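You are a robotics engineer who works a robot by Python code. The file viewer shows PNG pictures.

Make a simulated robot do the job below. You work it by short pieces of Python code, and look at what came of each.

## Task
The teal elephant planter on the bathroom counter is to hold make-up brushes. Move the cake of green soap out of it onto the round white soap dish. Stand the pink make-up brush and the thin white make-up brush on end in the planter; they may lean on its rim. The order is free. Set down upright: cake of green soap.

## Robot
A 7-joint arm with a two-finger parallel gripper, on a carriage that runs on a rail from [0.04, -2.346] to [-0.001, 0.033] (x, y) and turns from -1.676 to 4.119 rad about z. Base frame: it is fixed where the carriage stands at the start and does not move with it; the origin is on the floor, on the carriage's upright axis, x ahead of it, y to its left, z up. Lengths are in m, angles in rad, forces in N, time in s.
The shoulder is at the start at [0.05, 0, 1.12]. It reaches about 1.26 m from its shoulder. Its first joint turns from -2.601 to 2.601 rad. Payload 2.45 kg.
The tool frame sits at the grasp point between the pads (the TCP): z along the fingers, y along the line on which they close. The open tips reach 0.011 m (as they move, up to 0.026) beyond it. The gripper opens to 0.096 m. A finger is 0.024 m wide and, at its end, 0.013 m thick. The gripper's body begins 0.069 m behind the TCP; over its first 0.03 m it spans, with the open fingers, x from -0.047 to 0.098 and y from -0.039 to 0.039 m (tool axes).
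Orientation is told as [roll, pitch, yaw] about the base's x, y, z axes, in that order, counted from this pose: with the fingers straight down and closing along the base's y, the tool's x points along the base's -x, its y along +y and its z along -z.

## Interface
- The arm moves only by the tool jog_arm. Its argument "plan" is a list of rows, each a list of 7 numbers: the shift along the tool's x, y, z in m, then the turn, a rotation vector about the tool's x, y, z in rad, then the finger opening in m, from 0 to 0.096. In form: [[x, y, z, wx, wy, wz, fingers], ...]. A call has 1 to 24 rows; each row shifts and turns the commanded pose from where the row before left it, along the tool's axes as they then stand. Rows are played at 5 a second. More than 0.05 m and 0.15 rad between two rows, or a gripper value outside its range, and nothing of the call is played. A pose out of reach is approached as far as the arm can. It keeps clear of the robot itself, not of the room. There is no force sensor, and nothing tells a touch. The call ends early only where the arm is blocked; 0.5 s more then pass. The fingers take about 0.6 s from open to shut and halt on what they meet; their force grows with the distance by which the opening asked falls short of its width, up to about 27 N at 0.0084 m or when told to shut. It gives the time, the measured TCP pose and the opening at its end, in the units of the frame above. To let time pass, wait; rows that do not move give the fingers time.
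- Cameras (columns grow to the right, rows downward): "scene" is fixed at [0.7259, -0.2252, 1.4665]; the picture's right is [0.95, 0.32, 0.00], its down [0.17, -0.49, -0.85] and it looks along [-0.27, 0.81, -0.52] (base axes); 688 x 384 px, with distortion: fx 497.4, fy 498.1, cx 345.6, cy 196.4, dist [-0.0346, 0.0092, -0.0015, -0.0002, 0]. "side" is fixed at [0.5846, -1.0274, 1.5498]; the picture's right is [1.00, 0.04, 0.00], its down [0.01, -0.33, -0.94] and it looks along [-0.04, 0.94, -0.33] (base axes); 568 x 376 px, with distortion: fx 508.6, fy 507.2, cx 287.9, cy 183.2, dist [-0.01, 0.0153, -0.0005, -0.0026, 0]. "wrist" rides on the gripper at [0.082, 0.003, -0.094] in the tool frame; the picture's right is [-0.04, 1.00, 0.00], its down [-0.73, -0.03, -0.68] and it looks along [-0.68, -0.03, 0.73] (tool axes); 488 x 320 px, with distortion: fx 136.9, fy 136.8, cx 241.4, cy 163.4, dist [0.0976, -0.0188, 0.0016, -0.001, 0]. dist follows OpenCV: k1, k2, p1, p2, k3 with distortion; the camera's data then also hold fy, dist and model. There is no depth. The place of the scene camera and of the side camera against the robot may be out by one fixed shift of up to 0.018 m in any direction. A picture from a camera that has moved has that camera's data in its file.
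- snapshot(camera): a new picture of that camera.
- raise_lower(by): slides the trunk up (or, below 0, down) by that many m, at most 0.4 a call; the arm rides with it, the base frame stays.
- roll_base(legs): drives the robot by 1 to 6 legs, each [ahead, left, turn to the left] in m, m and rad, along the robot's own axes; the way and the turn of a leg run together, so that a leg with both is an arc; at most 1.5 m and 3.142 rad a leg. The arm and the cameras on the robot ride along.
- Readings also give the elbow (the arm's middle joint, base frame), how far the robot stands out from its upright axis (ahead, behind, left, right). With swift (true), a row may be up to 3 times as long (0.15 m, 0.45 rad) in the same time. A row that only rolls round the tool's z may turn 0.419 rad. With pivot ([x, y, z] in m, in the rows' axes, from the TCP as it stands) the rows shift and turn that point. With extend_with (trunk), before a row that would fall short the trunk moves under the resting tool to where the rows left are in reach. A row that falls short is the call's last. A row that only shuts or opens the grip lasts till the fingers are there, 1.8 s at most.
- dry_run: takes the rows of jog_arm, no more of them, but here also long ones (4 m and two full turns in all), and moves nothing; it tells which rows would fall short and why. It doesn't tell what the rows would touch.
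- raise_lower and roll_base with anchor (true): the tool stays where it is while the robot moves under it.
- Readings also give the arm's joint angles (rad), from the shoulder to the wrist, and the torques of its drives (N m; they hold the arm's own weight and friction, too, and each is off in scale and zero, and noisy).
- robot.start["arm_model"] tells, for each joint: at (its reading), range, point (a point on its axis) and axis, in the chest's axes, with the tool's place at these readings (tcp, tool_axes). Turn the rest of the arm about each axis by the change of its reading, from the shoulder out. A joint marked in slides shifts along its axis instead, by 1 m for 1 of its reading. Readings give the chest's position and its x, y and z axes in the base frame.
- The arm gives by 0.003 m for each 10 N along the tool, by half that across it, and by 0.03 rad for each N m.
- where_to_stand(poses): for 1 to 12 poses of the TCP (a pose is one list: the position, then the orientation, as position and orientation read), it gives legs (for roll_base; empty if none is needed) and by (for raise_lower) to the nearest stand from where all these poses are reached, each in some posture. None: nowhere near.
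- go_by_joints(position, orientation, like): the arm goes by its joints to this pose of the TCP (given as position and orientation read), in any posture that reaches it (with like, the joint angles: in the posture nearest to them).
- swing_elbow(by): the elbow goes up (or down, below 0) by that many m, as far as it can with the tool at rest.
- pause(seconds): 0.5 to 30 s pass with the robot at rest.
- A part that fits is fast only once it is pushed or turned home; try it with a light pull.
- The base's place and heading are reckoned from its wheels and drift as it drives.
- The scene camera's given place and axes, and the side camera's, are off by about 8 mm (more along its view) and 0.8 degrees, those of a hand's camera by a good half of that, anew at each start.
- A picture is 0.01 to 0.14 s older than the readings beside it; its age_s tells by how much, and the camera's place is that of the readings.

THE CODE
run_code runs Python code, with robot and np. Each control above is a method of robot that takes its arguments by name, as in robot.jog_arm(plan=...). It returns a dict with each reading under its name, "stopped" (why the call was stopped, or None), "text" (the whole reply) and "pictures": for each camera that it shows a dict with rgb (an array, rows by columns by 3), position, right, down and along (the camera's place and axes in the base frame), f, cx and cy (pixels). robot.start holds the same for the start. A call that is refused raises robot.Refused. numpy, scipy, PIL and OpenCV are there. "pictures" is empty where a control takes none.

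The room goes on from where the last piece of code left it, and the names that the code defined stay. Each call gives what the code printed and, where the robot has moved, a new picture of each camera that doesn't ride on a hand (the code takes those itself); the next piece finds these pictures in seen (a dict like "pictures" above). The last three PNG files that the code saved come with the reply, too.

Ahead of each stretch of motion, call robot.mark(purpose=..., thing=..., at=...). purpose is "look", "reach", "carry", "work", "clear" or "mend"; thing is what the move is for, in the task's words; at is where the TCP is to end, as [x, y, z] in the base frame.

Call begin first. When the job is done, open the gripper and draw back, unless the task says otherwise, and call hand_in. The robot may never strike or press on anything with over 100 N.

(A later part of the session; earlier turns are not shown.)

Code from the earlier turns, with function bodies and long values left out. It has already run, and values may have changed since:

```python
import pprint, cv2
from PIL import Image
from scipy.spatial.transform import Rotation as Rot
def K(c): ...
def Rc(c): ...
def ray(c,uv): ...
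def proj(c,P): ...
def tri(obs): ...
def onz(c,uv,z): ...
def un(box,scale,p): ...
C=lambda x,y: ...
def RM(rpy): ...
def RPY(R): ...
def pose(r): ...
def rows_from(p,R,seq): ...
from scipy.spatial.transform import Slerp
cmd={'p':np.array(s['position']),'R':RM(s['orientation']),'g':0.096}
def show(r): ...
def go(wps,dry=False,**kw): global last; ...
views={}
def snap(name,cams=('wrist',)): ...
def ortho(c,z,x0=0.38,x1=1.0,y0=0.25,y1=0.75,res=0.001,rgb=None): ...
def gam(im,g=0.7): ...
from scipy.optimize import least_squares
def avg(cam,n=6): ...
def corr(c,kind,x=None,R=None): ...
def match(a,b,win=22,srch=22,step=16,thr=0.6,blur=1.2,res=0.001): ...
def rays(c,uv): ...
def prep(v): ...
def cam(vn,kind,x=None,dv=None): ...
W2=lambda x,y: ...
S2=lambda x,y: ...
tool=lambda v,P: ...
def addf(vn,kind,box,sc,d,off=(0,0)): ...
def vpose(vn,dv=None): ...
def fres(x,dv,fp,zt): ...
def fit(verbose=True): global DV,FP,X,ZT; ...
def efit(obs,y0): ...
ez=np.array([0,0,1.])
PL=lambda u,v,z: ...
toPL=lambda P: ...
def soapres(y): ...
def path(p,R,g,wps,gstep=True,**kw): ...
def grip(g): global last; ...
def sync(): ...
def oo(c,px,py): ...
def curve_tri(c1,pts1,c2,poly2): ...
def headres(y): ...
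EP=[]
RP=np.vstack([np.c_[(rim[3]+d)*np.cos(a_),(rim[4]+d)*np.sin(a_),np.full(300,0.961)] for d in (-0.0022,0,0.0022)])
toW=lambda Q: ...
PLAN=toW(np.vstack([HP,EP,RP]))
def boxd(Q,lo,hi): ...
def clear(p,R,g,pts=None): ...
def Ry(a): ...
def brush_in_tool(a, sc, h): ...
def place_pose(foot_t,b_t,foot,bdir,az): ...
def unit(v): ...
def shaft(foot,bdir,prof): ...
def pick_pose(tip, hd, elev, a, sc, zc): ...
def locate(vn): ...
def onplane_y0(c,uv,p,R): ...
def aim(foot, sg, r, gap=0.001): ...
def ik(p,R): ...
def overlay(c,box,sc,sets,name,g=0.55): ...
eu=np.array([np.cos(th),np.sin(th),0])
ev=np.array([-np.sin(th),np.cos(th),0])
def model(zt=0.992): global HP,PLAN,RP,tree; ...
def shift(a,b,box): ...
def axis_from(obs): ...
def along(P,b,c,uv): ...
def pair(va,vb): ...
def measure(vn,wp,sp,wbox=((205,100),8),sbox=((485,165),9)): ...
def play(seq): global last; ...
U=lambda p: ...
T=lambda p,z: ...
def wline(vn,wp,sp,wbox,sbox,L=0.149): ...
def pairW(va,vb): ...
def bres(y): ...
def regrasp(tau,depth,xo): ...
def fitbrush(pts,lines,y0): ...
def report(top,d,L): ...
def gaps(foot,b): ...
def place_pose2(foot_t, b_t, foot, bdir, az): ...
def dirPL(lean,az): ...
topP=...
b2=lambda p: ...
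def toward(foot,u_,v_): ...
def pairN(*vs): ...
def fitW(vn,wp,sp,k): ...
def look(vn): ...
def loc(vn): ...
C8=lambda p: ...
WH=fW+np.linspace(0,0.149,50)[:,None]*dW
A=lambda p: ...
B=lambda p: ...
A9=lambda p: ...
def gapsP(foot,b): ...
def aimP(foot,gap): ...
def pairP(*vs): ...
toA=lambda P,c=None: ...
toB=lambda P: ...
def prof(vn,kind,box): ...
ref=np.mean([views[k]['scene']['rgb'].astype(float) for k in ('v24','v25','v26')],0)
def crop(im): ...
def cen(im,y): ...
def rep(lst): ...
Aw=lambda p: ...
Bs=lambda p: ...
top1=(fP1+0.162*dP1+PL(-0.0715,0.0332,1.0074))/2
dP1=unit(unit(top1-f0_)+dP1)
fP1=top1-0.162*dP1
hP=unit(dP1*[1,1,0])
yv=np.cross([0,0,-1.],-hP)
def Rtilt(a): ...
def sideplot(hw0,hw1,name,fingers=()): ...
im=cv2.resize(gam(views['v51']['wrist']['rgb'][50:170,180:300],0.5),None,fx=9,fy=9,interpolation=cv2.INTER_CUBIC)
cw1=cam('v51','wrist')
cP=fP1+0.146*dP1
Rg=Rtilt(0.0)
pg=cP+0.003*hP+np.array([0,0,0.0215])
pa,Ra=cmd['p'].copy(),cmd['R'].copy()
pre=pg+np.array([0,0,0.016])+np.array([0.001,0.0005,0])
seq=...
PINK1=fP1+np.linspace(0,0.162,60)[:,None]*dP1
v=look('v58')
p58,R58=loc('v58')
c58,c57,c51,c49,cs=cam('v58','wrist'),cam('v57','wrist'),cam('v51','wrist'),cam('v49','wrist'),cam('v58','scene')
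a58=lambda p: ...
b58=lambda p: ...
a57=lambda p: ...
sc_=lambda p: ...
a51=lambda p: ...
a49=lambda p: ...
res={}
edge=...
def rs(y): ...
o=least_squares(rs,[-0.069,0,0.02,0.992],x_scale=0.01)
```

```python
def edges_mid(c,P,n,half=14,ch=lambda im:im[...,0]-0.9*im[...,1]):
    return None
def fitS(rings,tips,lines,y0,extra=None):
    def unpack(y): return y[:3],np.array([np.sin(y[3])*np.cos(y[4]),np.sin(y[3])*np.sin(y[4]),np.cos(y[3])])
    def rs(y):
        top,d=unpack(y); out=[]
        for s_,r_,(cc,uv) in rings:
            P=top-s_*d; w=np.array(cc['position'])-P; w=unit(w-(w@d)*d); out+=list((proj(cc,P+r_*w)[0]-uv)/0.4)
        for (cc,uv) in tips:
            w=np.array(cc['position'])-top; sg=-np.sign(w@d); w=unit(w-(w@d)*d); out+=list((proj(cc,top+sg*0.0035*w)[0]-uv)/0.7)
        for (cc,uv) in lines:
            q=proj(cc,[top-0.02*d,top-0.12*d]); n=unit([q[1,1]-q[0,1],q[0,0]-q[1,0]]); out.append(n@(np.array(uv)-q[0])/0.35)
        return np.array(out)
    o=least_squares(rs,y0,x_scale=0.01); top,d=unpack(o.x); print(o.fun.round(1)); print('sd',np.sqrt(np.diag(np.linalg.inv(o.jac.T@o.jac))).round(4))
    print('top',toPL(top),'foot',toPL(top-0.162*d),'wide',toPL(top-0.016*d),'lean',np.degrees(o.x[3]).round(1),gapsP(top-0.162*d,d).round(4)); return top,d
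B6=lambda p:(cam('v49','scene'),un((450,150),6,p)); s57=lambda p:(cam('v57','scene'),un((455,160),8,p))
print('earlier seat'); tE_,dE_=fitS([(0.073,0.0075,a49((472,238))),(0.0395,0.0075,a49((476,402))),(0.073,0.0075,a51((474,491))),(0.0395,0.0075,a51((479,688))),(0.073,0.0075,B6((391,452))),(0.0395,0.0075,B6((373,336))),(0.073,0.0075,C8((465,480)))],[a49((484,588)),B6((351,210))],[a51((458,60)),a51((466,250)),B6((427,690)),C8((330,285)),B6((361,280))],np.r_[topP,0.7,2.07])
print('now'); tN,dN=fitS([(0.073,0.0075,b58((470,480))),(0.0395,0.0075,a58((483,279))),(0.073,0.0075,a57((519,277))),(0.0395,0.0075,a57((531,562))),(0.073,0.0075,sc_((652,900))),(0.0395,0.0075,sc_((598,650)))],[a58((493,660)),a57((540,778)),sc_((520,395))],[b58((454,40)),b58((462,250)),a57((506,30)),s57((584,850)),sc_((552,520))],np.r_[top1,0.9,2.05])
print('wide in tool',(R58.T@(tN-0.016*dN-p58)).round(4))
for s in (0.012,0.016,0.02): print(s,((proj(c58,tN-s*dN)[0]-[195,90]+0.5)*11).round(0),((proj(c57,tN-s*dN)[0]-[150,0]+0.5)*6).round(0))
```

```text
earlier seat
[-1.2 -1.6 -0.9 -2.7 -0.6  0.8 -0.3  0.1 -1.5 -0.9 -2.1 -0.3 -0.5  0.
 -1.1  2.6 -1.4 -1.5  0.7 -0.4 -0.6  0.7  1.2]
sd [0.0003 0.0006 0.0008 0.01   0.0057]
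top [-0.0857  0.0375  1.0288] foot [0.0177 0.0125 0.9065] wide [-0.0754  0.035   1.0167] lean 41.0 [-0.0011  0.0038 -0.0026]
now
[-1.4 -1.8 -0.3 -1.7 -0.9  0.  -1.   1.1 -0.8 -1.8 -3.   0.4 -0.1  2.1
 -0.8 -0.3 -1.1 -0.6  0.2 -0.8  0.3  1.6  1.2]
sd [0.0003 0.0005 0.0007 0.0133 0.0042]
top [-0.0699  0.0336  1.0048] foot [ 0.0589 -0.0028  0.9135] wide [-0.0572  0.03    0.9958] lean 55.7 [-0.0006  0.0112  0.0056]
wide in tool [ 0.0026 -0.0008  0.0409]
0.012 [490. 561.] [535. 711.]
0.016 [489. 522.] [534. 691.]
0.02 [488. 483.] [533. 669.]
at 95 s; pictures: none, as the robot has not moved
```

```python
E=np.array(EP); Ef=E[E[:,1]>0]; print(Ef.mean(0),np.linalg.svd(Ef-Ef.mean(0),full_matrices=False)[1:],Ef[:,2].max())
a51b=lambda p:(c51,un((180,50),9,p)); s52=lambda p:(cam('v52','scene'),un((465,160),8,p))
sil=[a58(p) for p in [(222,152),(190,190),(187,240),(215,330),(260,410),(320,485),(388,543)]]+[a57(p) for p in [(345,385),(335,440),(350,520),(390,590),(440,650),(485,680)]]+[a51b(p) for p in [(300,415),(268,470),(285,545),(340,640),(410,720),(462,762)]]+[sc_(p) for p in [(650,527),(710,562),(770,640),(800,720),(795,790)]]+[s52(p) for p in [(310,382),(350,374),(390,378),(475,425),(515,480),(531,530)]]+[a49(p) for p in [(345,208),(328,245),(345,305),(385,370),(430,418)]]
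Bm=np.c_[eu,ev,ez]; O0=PL(0,0,0)
rays_=[(Bm.T@(o-O0),Bm.T@d) for o,d in (ray(c,uv) for c,uv in sil)]
def ellres(y):
    Re=Rot.from_euler('ZX',y[6:8]).as_matrix(); ax=y[3:6]; out=[]
    for o,d in rays_:
        o_=Re.T@(o-y[:3])/ax; d_=unit(Re.T@d/ax); q=o_-(o_@d_)*d_; n=unit(q); out.append((np.linalg.norm(q)-1)/np.linalg.norm(n/ax))
    return np.r_[np.array(out)/0.0005,(y[2]-0.962)/0.004,(y[4]-0.005)/0.002,y[7]/0.3]
o=least_squares(ellres,[-0.058,0.042,0.962,0.027,0.005,0.031,0.45,0.0],x_scale=0.01); ye=o.x; print(ye.round(4),o.fun.round(1)); print(np.sqrt(np.diag(np.linalg.inv(o.jac.T@o.jac))).round(4))
th,ph=np.meshgrid(np.linspace(0,2*np.pi,90),np.linspace(0.02,np.pi*0.6,50)); S=np.stack([np.cos(th)*np.sin(ph),np.sin(th)*np.sin(ph),np.cos(ph)],-1).reshape(-1,3)
EAR=(S*ye[3:6])@Rot.from_euler('ZX',ye[6:8]).as_matrix().T+ye[:3]; print('ear top',EAR[EAR[:,2].argmax()].round(4))
Image.fromarray(gam(cv2.resize(views['v8']['scene']['rgb'][190:250,465:540],None,fx=14,fy=14,interpolation=cv2.INTER_CUBIC),0.5)).save('a.png')
```

```text
[-0.05575296  0.04538152  0.962     ] (array([0.50122364, 0.48493333, 0.08770458]), array([[ 0.57796036,  0.27701483, -0.76760967],
       [ 0.74977617,  0.19109762,  0.63349616],
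       [ 0.32217621, -0.94167111, -0.09725227]])) 0.992995171856547
[-0.0542  0.0409  0.9667  0.0313  0.0129  0.0343  0.3649  0.3287] [ 0.9 -0.5 -0.3  0.5  1.3  1.8  1.   1.2 -2.8 -0.8 -1.  -0.9 -3.  -0.8
  0.5  0.9  0.4 -0.5 -1.7 -1.   1.3  0.9  1.2  1.1  0.3  0.1  0.6  1.
  0.1  0.4 -1.  -1.3 -0.3  0.4  0.9  1.2  3.9  1.1]
[0.0007 0.0007 0.0009 0.0006 0.0007 0.0011 0.024  0.0361]
ear top [-0.0508  0.0322  0.9994]
at 95 s; pictures: a.png
```

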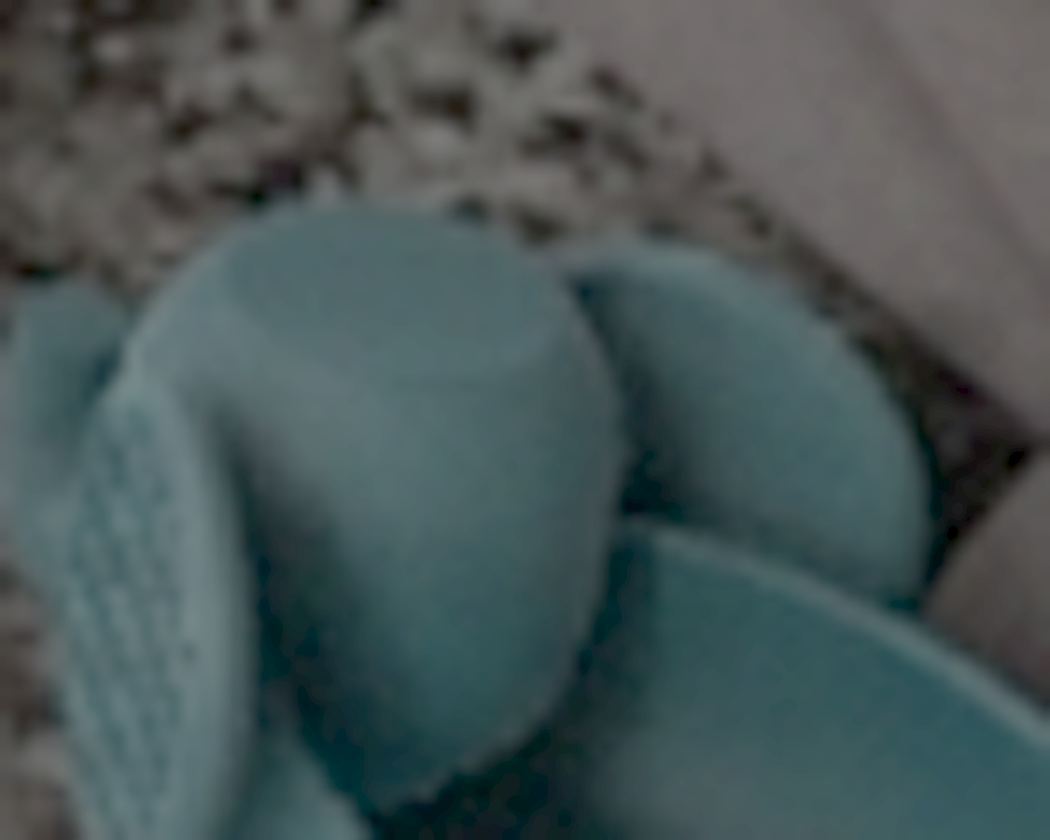

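```python
pa=cmd['p'].copy()
pg2=pa+Rg@np.array([0.0005,-0.0008,0.0160])
robot.mark(purpose='reach',thing='pink make-up brush',at=[float(x) for x in pg2])
seq=[(pa+(pg2-pa)*s,Rg,0.027) for s in (0.2,0.5,0.75,0.9,0.97,1.0)]
r=play(seq)
v=look('v59'); p59,R59=loc('v59'); print(p59,p59-cmd['p'],'wide in tool',(R59.T@(tN-0.016*dN-p59)).round(4))
def closeup(vn):
    v=views[vn]
    Image.fromarray(gam(cv2.resize(v['wrist']['rgb'][100:180,195:295],None,fx=11,fy=11,interpolation=cv2.INTER_CUBIC),0.5)).save('a.png')
    Image.fromarray(gam(cv2.resize(v['scene']['rgb'][170:250,470:550],None,fx=13,fy=13,interpolation=cv2.INTER_CUBIC),0.5)).save('b.png')
closeup('v59')
```

```text
{'stopped': None, 'time': 96.8, 'position': [0.7771, 0.57, 1.0204], 'orientation': [-0.002, -0.002, 2.05], 'finger_gap': 0.0275, 'joint angles': [-0.663, 1.696, 0.236, 0.236, 0.002, -1.693, -1.386], 'joint torques': [-0.39, 30.81, 6.94, 3.75, 0.09, 0.19, -0.36], 'chest position': [-0.0003, 0.0007, 1.1192]}
err [-0.0012 -0.0003 -0.0005]
167 matches
located [ 0.0002 -0.0002 -0.0014  0.0009  0.0011 -0.0002] 0.08427253676988755
[0.77777379 0.56971177 1.01910182] [-0.00050677 -0.00060134 -0.00176759] wide in tool [0.0022 0.0005 0.0233]
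at 97 s; pictures: scene, side, a.png, b.png
```

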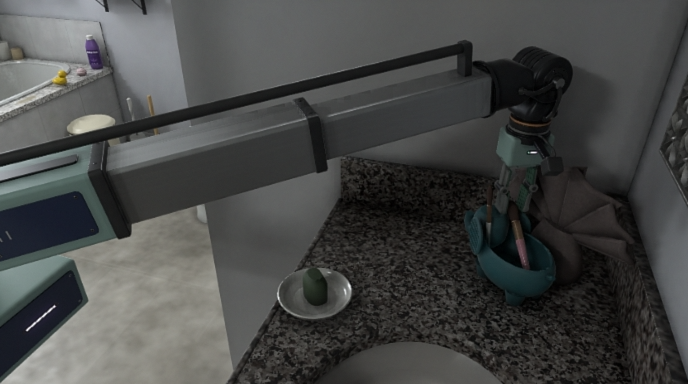

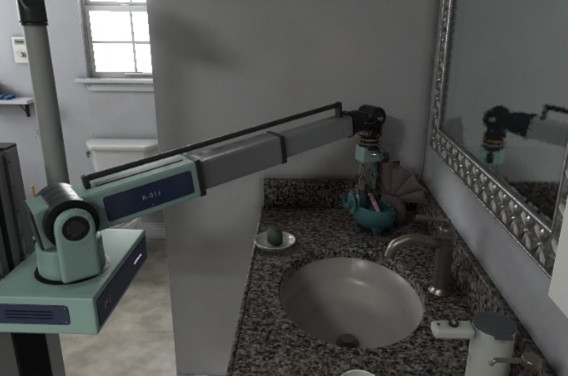

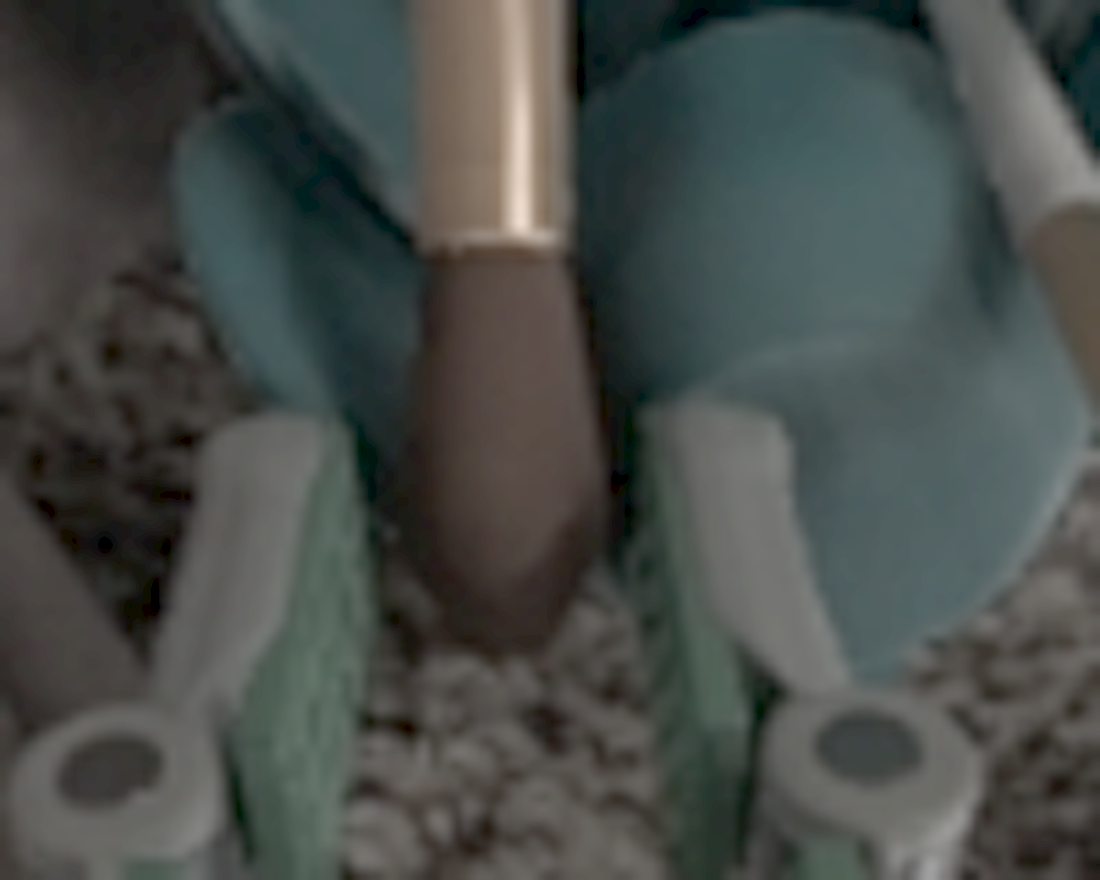

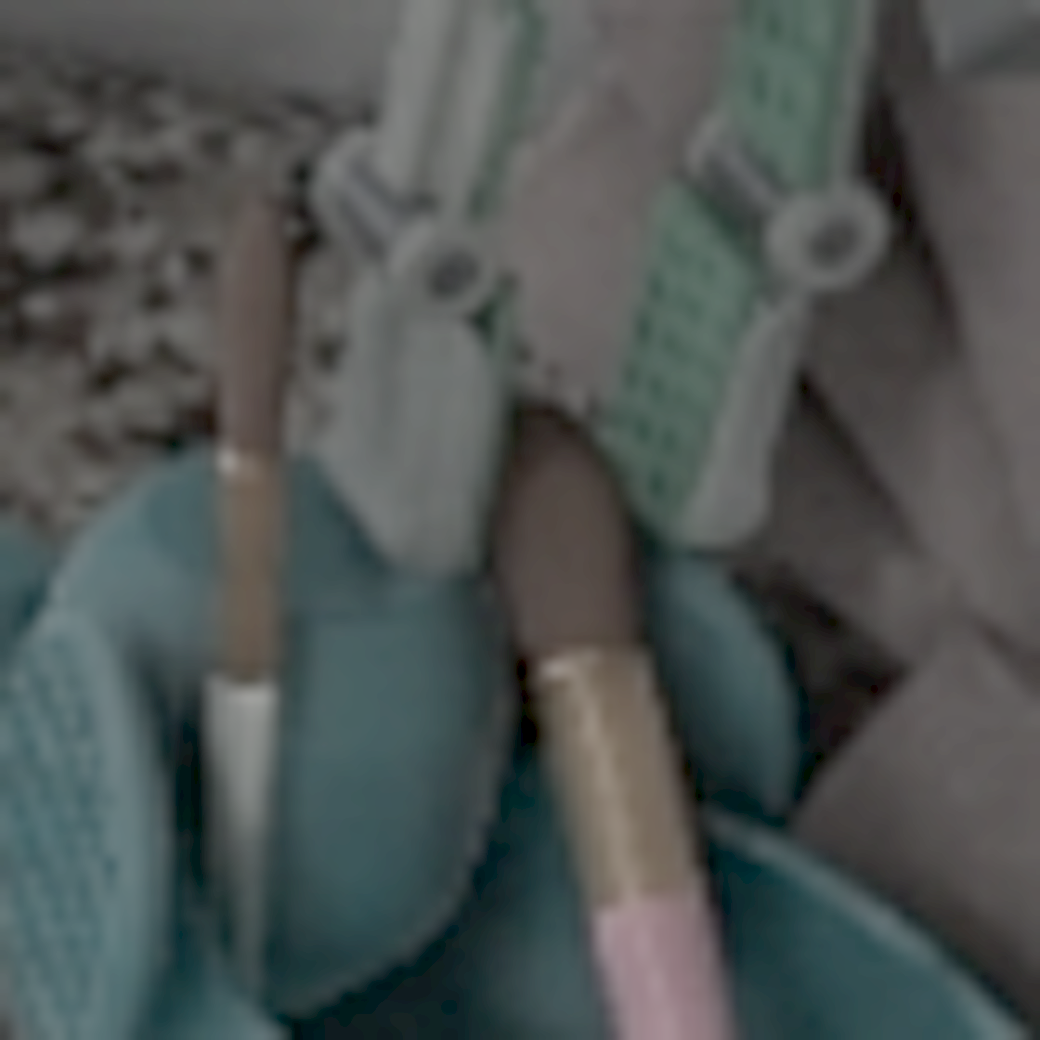

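```python
r=robot.jog_arm(plan=[[0,0,0,0,0,0,0.0235],[0,0,0,0,0,0,0.0202],[0,0,0,0,0,0,0.0168]]); last=r; cmd['g']=0.0168; show(r)
v=look('v60'); p60,R60=loc('v60'); print(p60,p60-cmd['p'],'wide in tool',(R60.T@(tN-0.016*dN-p60)).round(4))
closeup('v60')
```

```text
{'stopped': None, 'time': 97.8, 'position': [0.7769, 0.57, 1.0204], 'orientation': [-0.002, -0.002, 2.05], 'finger_gap': 0.0224, 'joint angles': [-0.663, 1.696, 0.236, 0.236, 0.002, -1.693, -1.386], 'joint torques': [-0.33, 30.67, 7.66, 3.81, 0.05, 0.14, -0.26], 'chest position': [-0.0003, 0.0007, 1.1192]}
166 matches
located [ 0.0001 -0.0002 -0.0009  0.0015 -0.0004  0.0005] 0.07166716843553189
[0.77739493 0.5698183  1.01963463] [-0.00088563 -0.00049481 -0.00123477] wide in tool [0.0024 0.0003 0.0239]
at 98 s; pictures: scene, side, a.png, b.png
```

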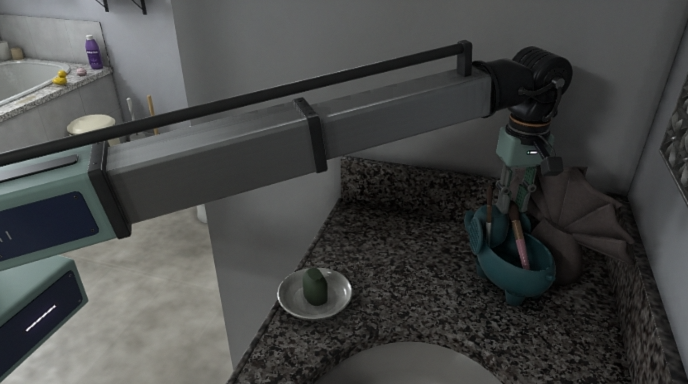

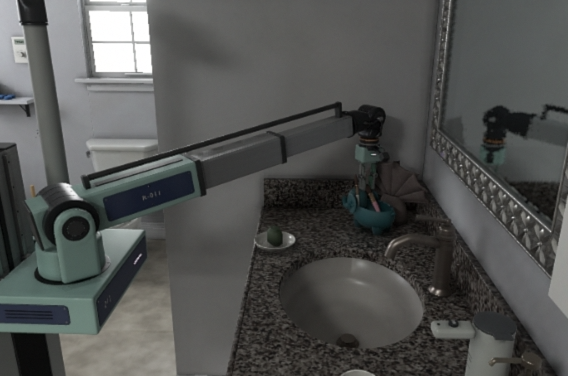

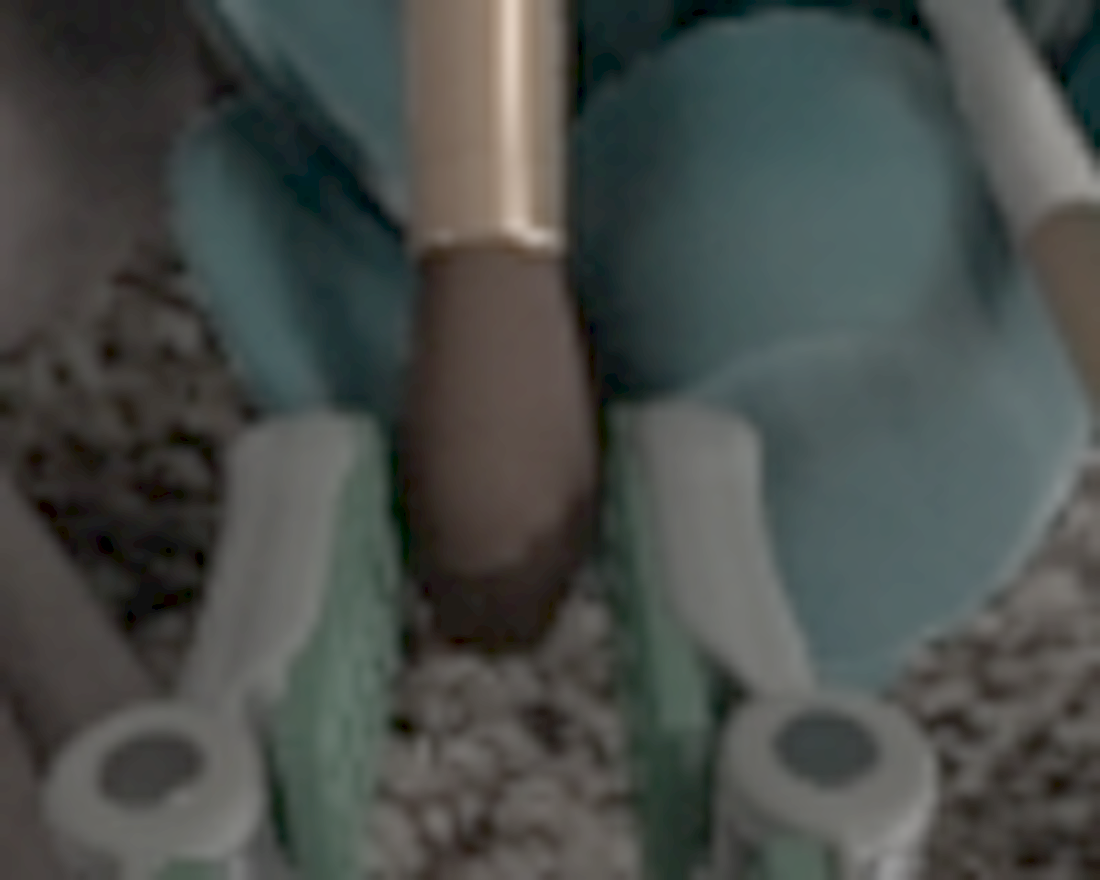

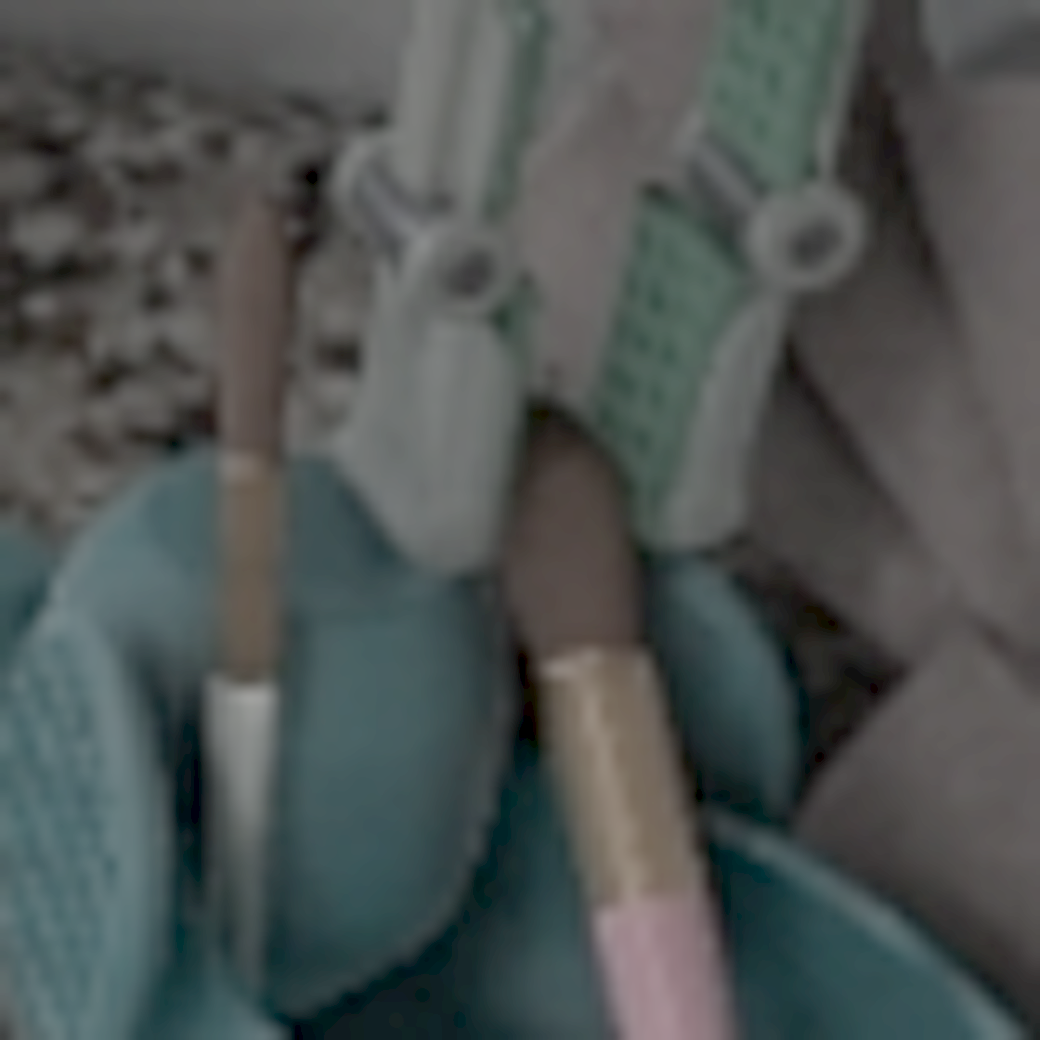

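```python
print('planter',shift({'rgb':ref},views['v60']['scene'],(495,272,556,305)))
pa,Ra=cmd['p'].copy(),cmd['R'].copy()
Lg=0.146; th0=np.arccos(dN[2]); hN=unit(dN*[1,1,0]); F0=tN-0.162*dN; G0=F0+Lg*dN
def Gat(s):
    th=th0+(np.radians(18)-th0)*s**1.15; F=F0-hN*0.005*(1-(1-s)**2)+np.array([0,0,0.022*s**0.8])
    return F+Lg*(np.sin(th)*hN+np.array([0,0,np.cos(th)])),F,th
N=14; ss_=[(lambda x:0.4*x+0.6*x*x*(3-2*x))(i/N) for i in range(1,N+1)]
seq=[(pa+Gat(s)[0]-G0,Ra,cmd['g']) for s in ss_]
for s,(p,R,g) in list(zip(ss_,seq))[::2]: print(toPL(p),toPL(Gat(s)[1]),np.degrees(Gat(s)[2]).round(0),clear(p,R,0.022)[0],clear(p,R,0.022,WH))
arc=seq
robot.mark(purpose='carry',thing='pink make-up brush',at=[float(x) for x in seq[-1][0]])
r=play(arc[:7])
v=look('v61'); p61,R61=loc('v61'); print(p61,p61-cmd['p'],np.degrees(Gat(ss_[6])[2]))
print('planter',shift({'rgb':ref},v['scene'],(495,280,556,305)))
def pairQ(*vs):
    Image.fromarray(gam(np.hstack([cv2.resize(views[k]['wrist']['rgb'][0:180,195:295],None,fx=6,fy=6,interpolation=cv2.INTER_CUBIC) for k in vs]),0.5)).save('a.png')
    Image.fromarray(gam(np.hstack([cv2.resize(views[k]['scene']['rgb'][160:310,465:565],None,fx=6,fy=6,interpolation=cv2.INTER_CUBIC) for k in vs]),0.5)).save('b.png')
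pairQ('v60','v61')
```

```text
planter [ 0.05 -0.  ]
[-0.0577  0.0313  1.0243] [ 0.0592 -0.0029  0.9151] 55.0 0.0038 (np.float64(0.0229), np.float64(0.0424))
[-0.0513  0.0295  1.035 ] [ 0.0603 -0.0032  0.9185] 51.0 0.0145 (np.float64(0.0234), np.float64(0.0524))
[-0.041   0.0266  1.0495] [ 0.0614 -0.0035  0.9223] 46.0 0.0294 (np.float64(0.0247), np.float64(0.0663))
[-0.0274  0.0228  1.0652] [ 0.0625 -0.0038  0.9261] 39.0 0.0467 (np.float64(0.0309), np.float64(0.0815))
[-0.0121  0.0185  1.0794] [ 0.0632 -0.004   0.9297] 31.0 0.0633 (np.float64(0.038), np.float64(0.0955))
[0.0028 0.0142 1.0904] [ 0.0636 -0.0041  0.9327] 25.0 0.0789 (np.float64(0.05), np.float64(0.1064))
[0.0145 0.0109 1.0975] [ 0.0637 -0.0042  0.9348] 20.0 0.0906 (np.float64(0.0611), np.float64(0.1142))
{'stopped': None, 'time': 99.7, 'position': [0.7926, 0.5414, 1.0648], 'orientation': [-0.004, -0.006, 2.047], 'finger_gap': 0.0222, 'joint angles': [-0.628, 1.745, 0.236, 0.236, 0.003, -1.742, -1.421], 'joint torques': [-0.19, 31.29, 8.38, 5.19, -0.13, -0.02, -0.37], 'chest position': [-0.0003, 0.0007, 1.1192]}
err [-0.0006  0.0006 -0.0004]
210 matches
located [-0.0002 -0.0003  0.0002  0.0004 -0.0001  0.0009] 0.0535351298328095
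[0.79258243 0.54098519 1.06527704] [-0.00060771  0.00017368  0.0001117 ] 38.71608797163416
planter [0.06 0.04]
at 100 s; pictures: scene, side, a.png, b.png
```

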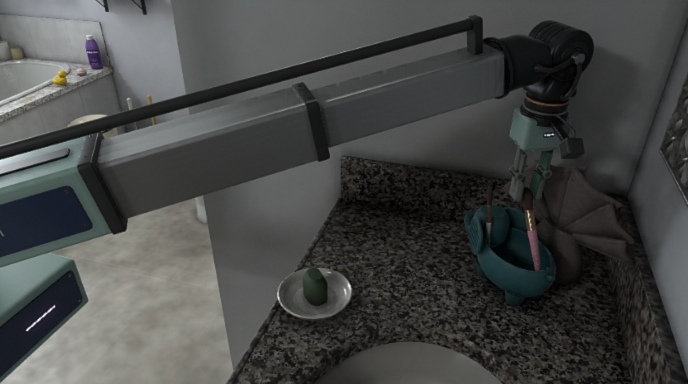

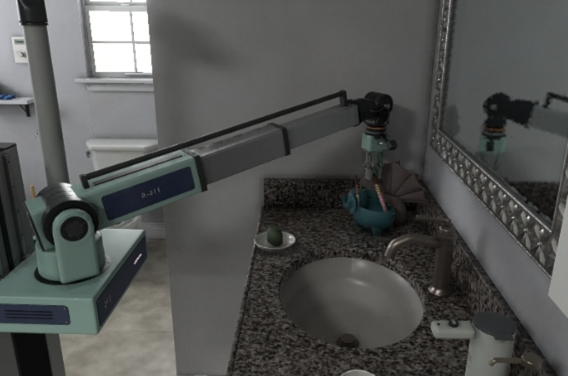

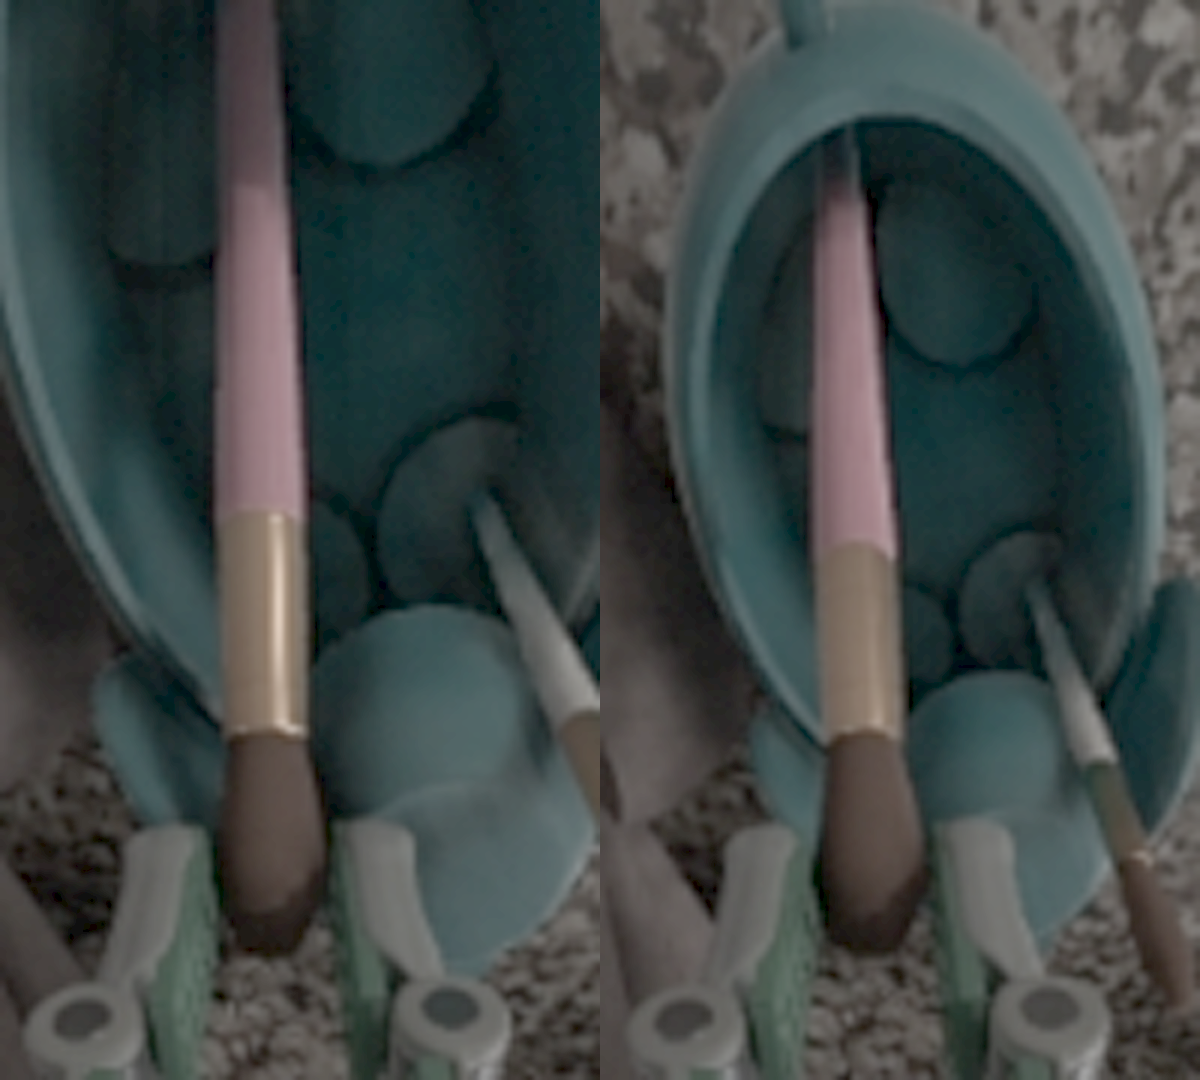

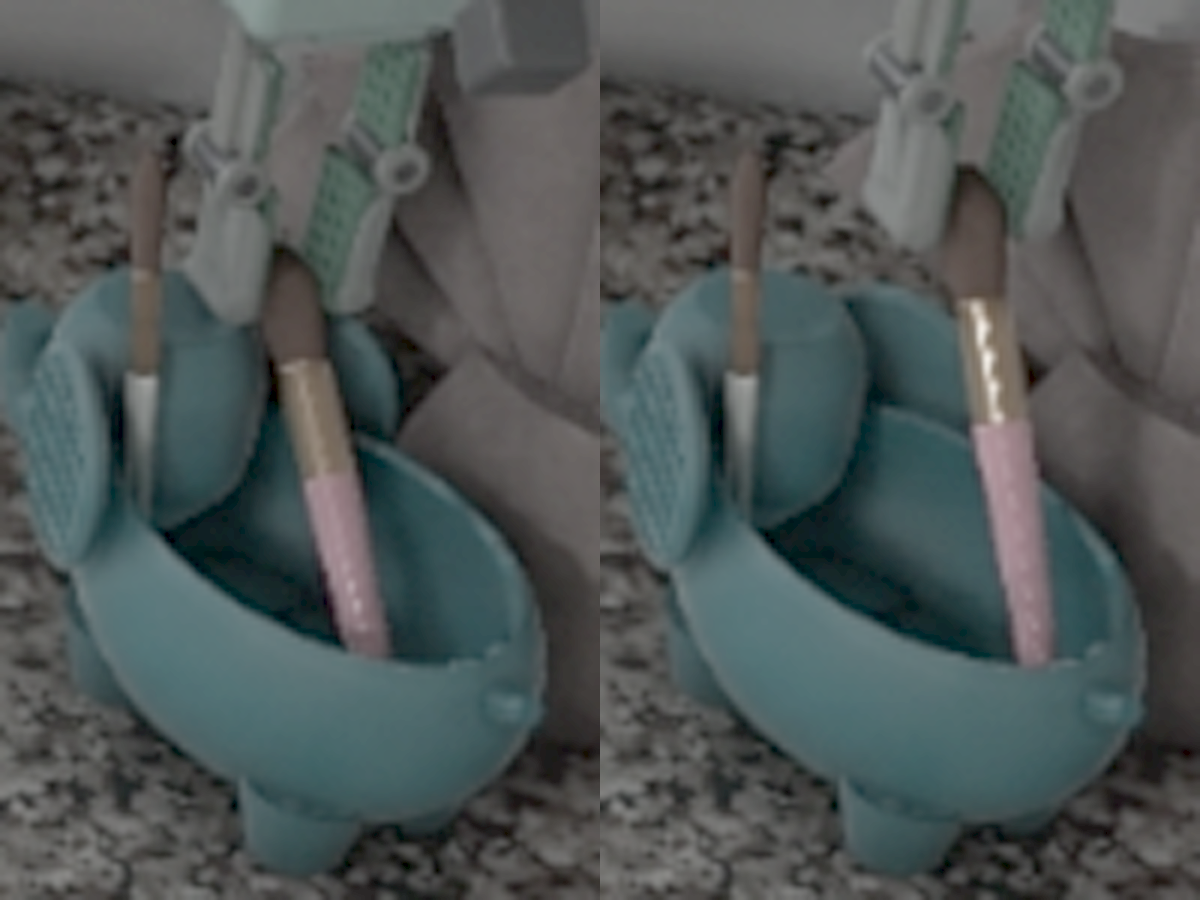

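```python
robot.mark(purpose='carry',thing='pink make-up brush',at=[float(x) for x in arc[-1][0]])
ss2=[ss_[6]+(1-ss_[6])*x for x in (0.08,0.24,0.42,0.6,0.76,0.9,1.0)]
r=play([(pa+Gat(s)[0]-G0,Ra,cmd['g']) for s in ss2])
v=look('v62'); p62,R62=loc('v62'); print(p62,p62-cmd['p'])
print('planter',shift({'rgb':ref},v['scene'],(480,275,530,305)))
pairQ('v61','v62')
sd=avg('side',8); v['side']=sd
Image.fromarray(gam(cv2.resize(sd['rgb'][145:235,335:425],None,fx=12,fy=12,interpolation=cv2.INTER_CUBIC),0.5)).save('c.png')
```

```text
{'stopped': None, 'time': 101.6, 'position': [0.8135, 0.4983, 1.1001], 'orientation': [-0.004, -0.005, 2.047], 'finger_gap': 0.0222, 'joint angles': [-0.578, 1.782, 0.236, 0.236, 0.003, -1.778, -1.47], 'joint torques': [0.66, 31.16, 9.31, 6.13, -0.13, 0.01, -0.31], 'chest position': [-0.0003, 0.0007, 1.1192]}
err [-0.0011 -0.0002  0.0006]
270 matches
located [-0.0012  0.0001  0.0003  0.0023  0.      0.0002] 0.045518558306810064
[0.8126801  0.49869095 1.10009003] [-0.0019129   0.00022928  0.00062332]
planter [-0.06  0.13]
at 102 s; pictures: scene, side, a.png, b.png, c.png
```

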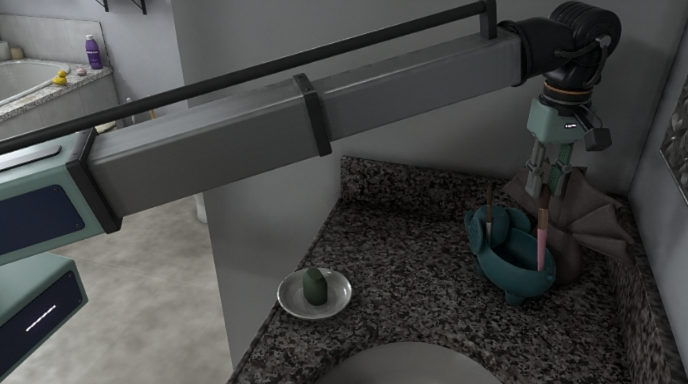

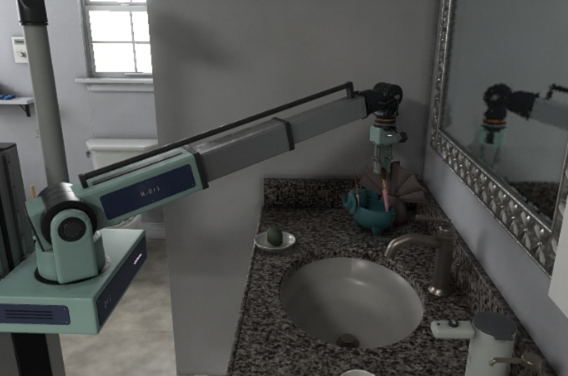

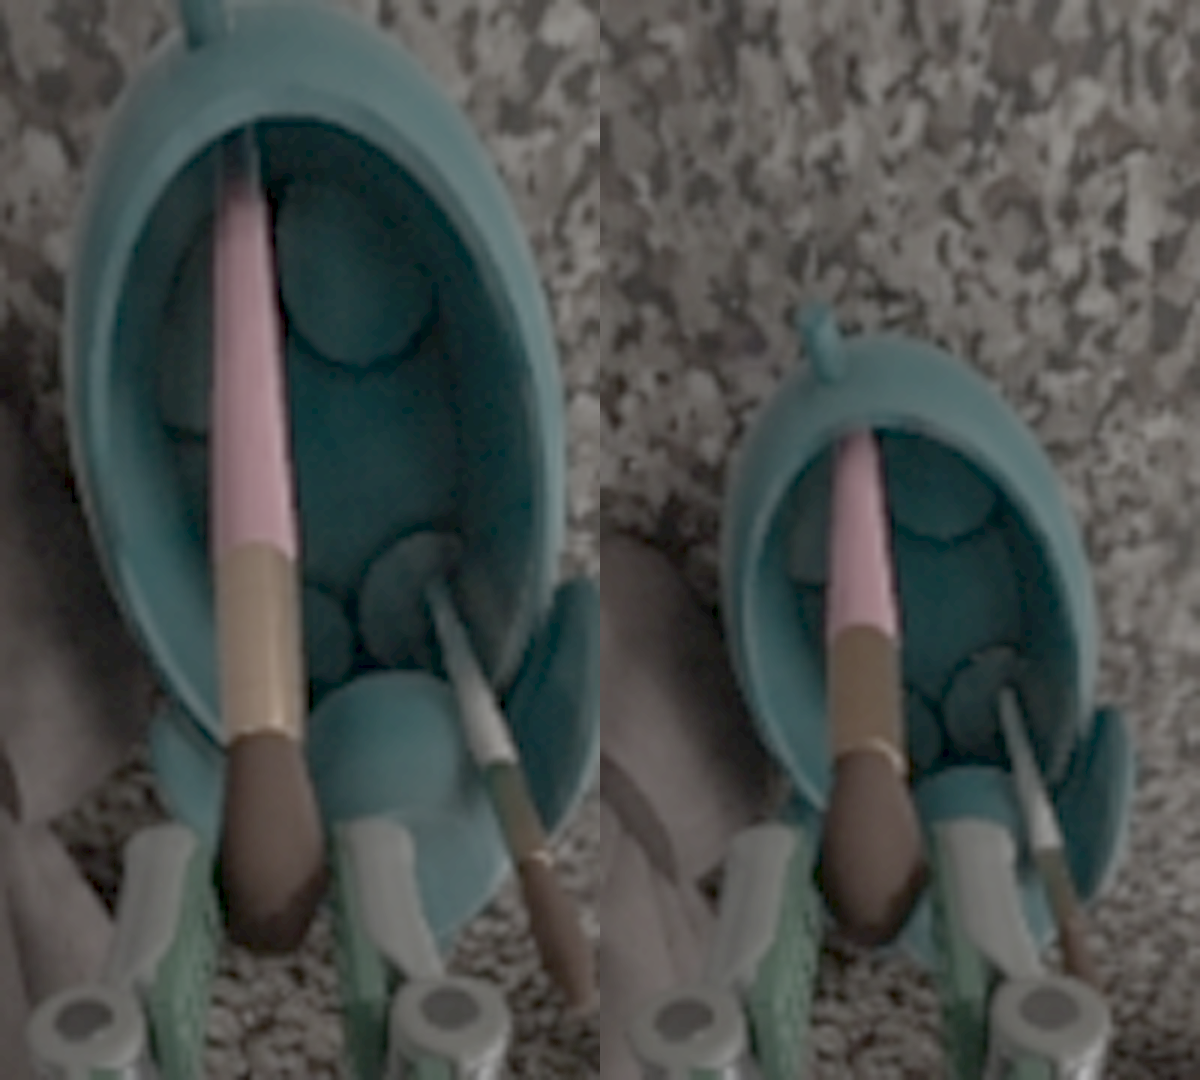

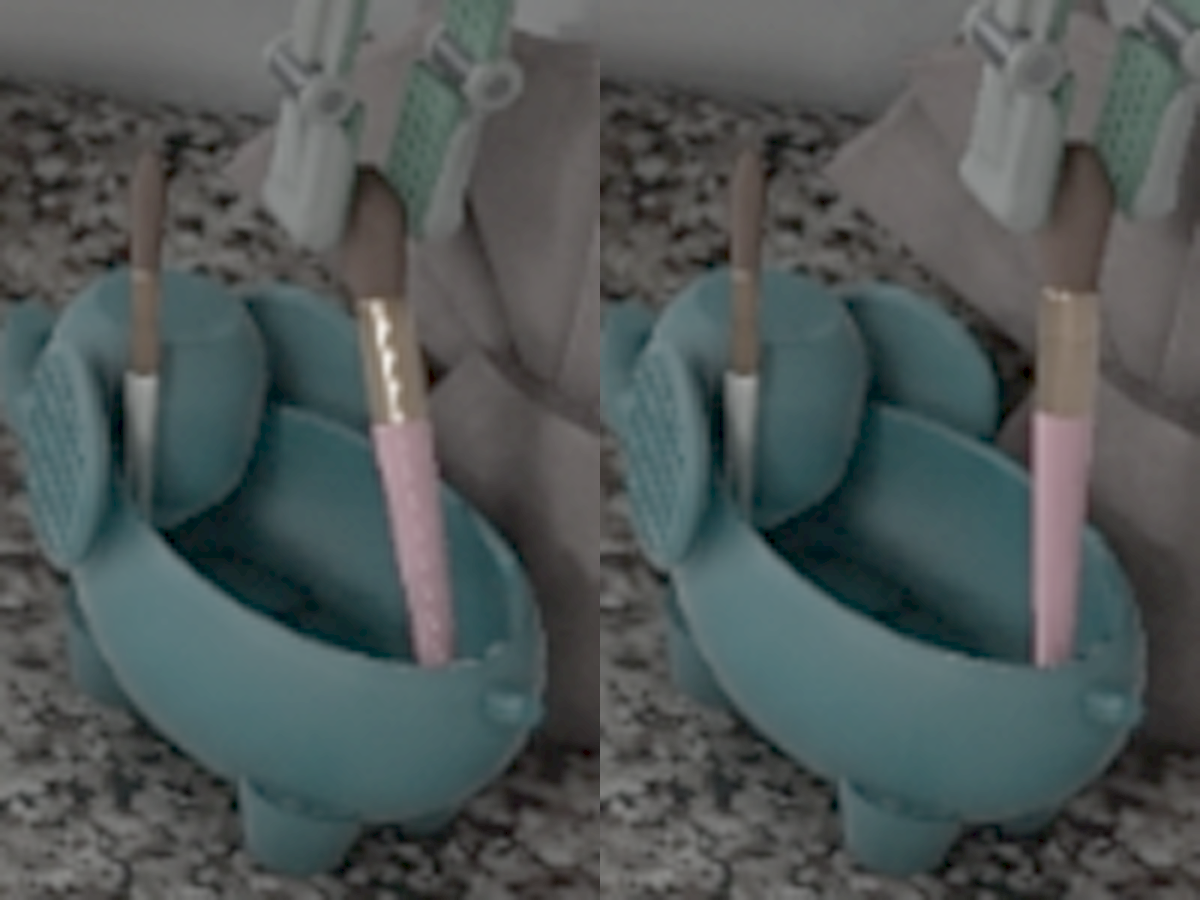

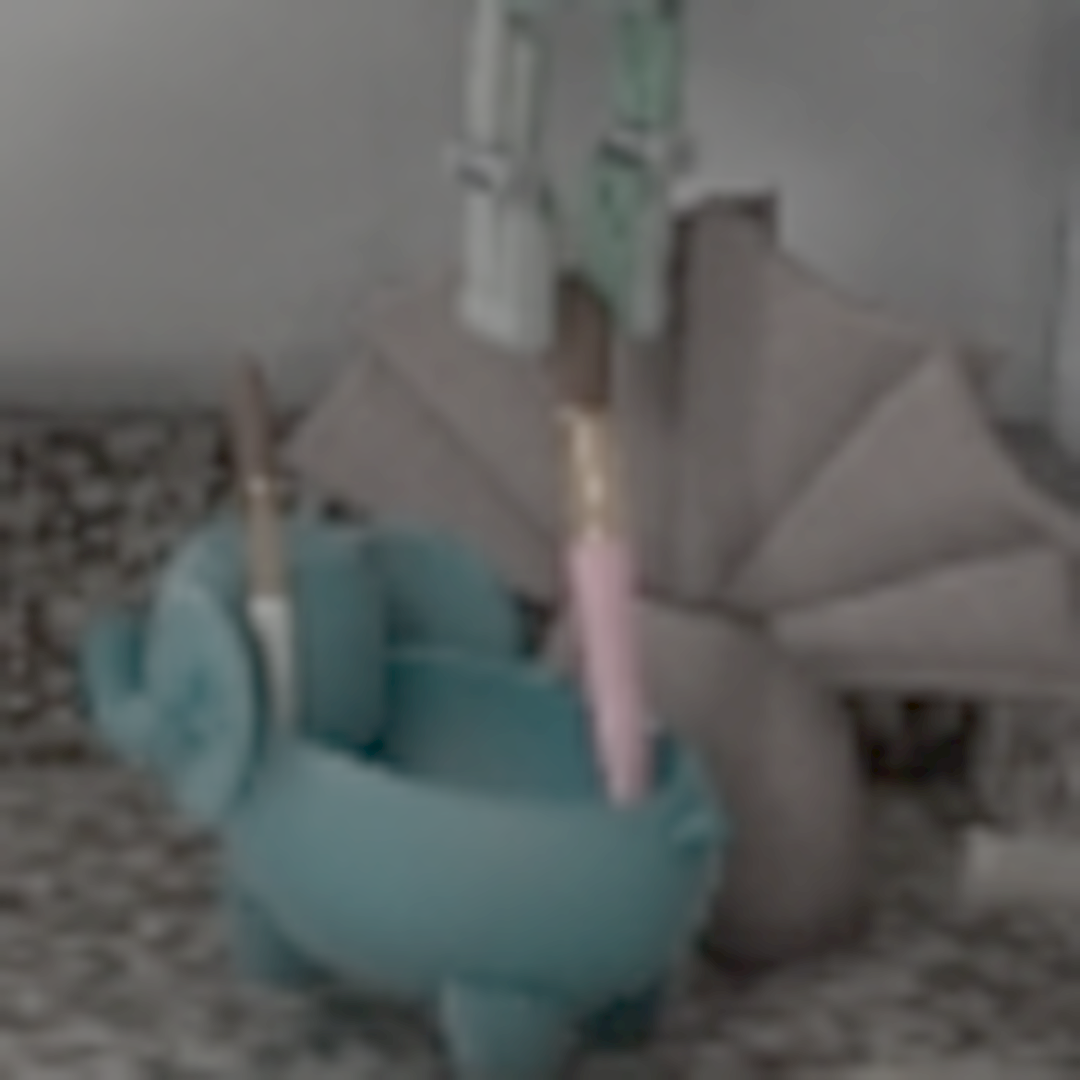

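```python
cw,cs=cam('v62','wrist'),cam('v62','scene')
aq=lambda p:(cw,un((195,0),6,p)); bq=lambda p:(cs,un((465,160),6,p))
Fx=Gat(1)[1]
t62,d62=fitS([(0.073,0.0075,aq((262,625))),(0.0395,0.0075,aq((267,744))),(0.073,0.0075,bq((463,415))),(0.0395,0.0075,bq((470,294)))],[aq((275,945)),bq((482,146))],[aq((256,450)),aq((258,530)),bq((453,650)),bq((458,530)),aq((274,860))],np.r_[Fx+0.162*unit(Gat(1)[0]-Fx),0.3,2.05])
ft2=R62.T@(t62-0.162*d62-p62); bt2=R62.T@d62; print('in hand',ft2.round(4),bt2.round(3),'wide',(ft2+0.146*bt2).round(4))
# pose at rest in the notch, as it once held
fR=PL(-0.0285,0.023,0.907); bR=unit(PL(-0.0394,0.026,0.962)-fR)
```

```text
[-0.3 -1.5 -0.1 -1.3 -0.2  1.1 -0.4  0.   0.4  2.7 -1.1 -3.2 -1.2 -0.4
  1.4  0.7 -0.8]
sd [0.0004 0.0008 0.0007 0.0107 0.0165]
top [0.0171 0.0077 1.0929] foot [6.010e-02 7.000e-04 9.369e-01] wide [0.0214 0.007  1.0775] lean 15.6 [0.0779 0.005  0.0817]
in hand [ 0.045  -0.0029  0.1629] [-0.274  0.023 -0.961] wide [0.005  0.0005 0.0226]
at 102 s; pictures: none, as the robot has not moved
```

```python
def dirp(a): a=np.radians(a); return np.cos(a)*eu+np.sin(a)*ev
fT=PL(-0.0303,0.0220,0.907); bN=aimP(fT,0.0)
bT=np.sin(np.radians(6.5))*dirp(158)+np.cos(np.radians(6.5))*ez; print(gapsP(fT,bT))
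def frame(bt,bw,yw):
    yt=unit(np.array([0,1.,0])-bt[1]*bt); yw=unit(yw-(yw@bw)*bw)
    return np.c_[bw,yw,np.cross(bw,yw)]@np.c_[bt,yt,np.cross(bt,yt)].T
RT=frame(bt2,bT,dirp(158)); fI=fT+0.004*eu-0.002*ev+0.005*ez
pa,Ra=cmd['p'].copy(),cmd['R'].copy(); f_0=pa+Ra@ft2; off=np.array([0.0005,0.0008,0.0])
sl=Slerp([0,1],Rot.from_matrix([Ra,RT])); print(np.degrees(Rot.from_matrix(Ra.T@RT).magnitude()))
N=17; seq=[]
for i in range(1,N+1):
    x=i/N; s=0.3*x+0.7*x*x*(3-2*x); xr=np.clip((i-1)/(N-2),0,1); sr=0.35*xr+0.65*xr*xr*(3-2*xr)
    RR=sl(sr).as_matrix(); f=f_0+(fI+off-f_0)*s; seq.append((f-RR@ft2,RR,cmd['g']))
    if i%2: print(i,toPL(f),gapsP(f,RR@bt2).round(4),[float(z) for z in clear(seq[-1][0],RR,0.022,WH)],ik(seq[-1][0],RR))
print(robot.dry_run(plan=rows_from(pa,Ra,seq))['text'])
pT=fT-RT@ft2; print(pT,clear(pT,RT,0.034,WH),clear(pT+0.012*dirp(158)-0.005*ez,RT,0.034,WH))
```

```text
notch [-0.0393  0.0258] lean 10.0 dir 157.0
[0.00169381 0.00296987 0.00948206]
96.96019612717829
1 [0.0602 0.0012 0.9359] [0.0774 0.0047 0.0807] [0.0628, 0.1158] (array([0.813, 0.5  , 1.315]), np.float64(102.0))
3 [0.0526 0.003  0.9338] [0.0704 0.011  0.0733] [0.0568, 0.1138] (array([0.808, 0.503, 1.314]), np.float64(101.0))
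5 [0.0416 0.0055 0.9308] [0.0607 0.0185 0.063 ] [0.0527, 0.1119] (array([0.799, 0.506, 1.311]), np.float64(98.0))
7 [0.0284 0.0084 0.9272] [0.0494 0.0225 0.0514] [0.0516, 0.1062] (array([0.786, 0.51 , 1.307]), np.float64(95.0))
9 [0.0144 0.0116 0.9233] [0.0377 0.0222 0.0397] [0.0463, 0.0961] (array([0.77 , 0.517, 1.303]), np.float64(92.0))
11 [7.000e-04 1.470e-02 9.195e-01] [0.0263 0.0191 0.0293] [0.0464, 0.0896] (array([0.753, 0.526, 1.298]), np.float64(90.0))
13 [-0.0115  0.0175  0.9161] [0.0164 0.0146 0.0212] [0.0499, 0.0879] (array([0.738, 0.537, 1.293]), np.float64(88.0))
15 [-0.021   0.0197  0.9135] [0.0089 0.0099 0.0158] [0.0505, 0.0859] (array([0.727, 0.547, 1.289]), np.float64(87.0))
17 [-0.0266  0.0209  0.912 ] [0.0047 0.0065 0.0126] [0.0494, 0.0845] (array([0.723, 0.552, 1.288]), np.float64(87.0))
every row is in reach
[0.78300245 0.55886967 1.07508113] (np.float64(0.0481), np.float64(0.0799)) (np.float64(0.0458), np.float64(0.076))
at 102 s; pictures: scene, side
```

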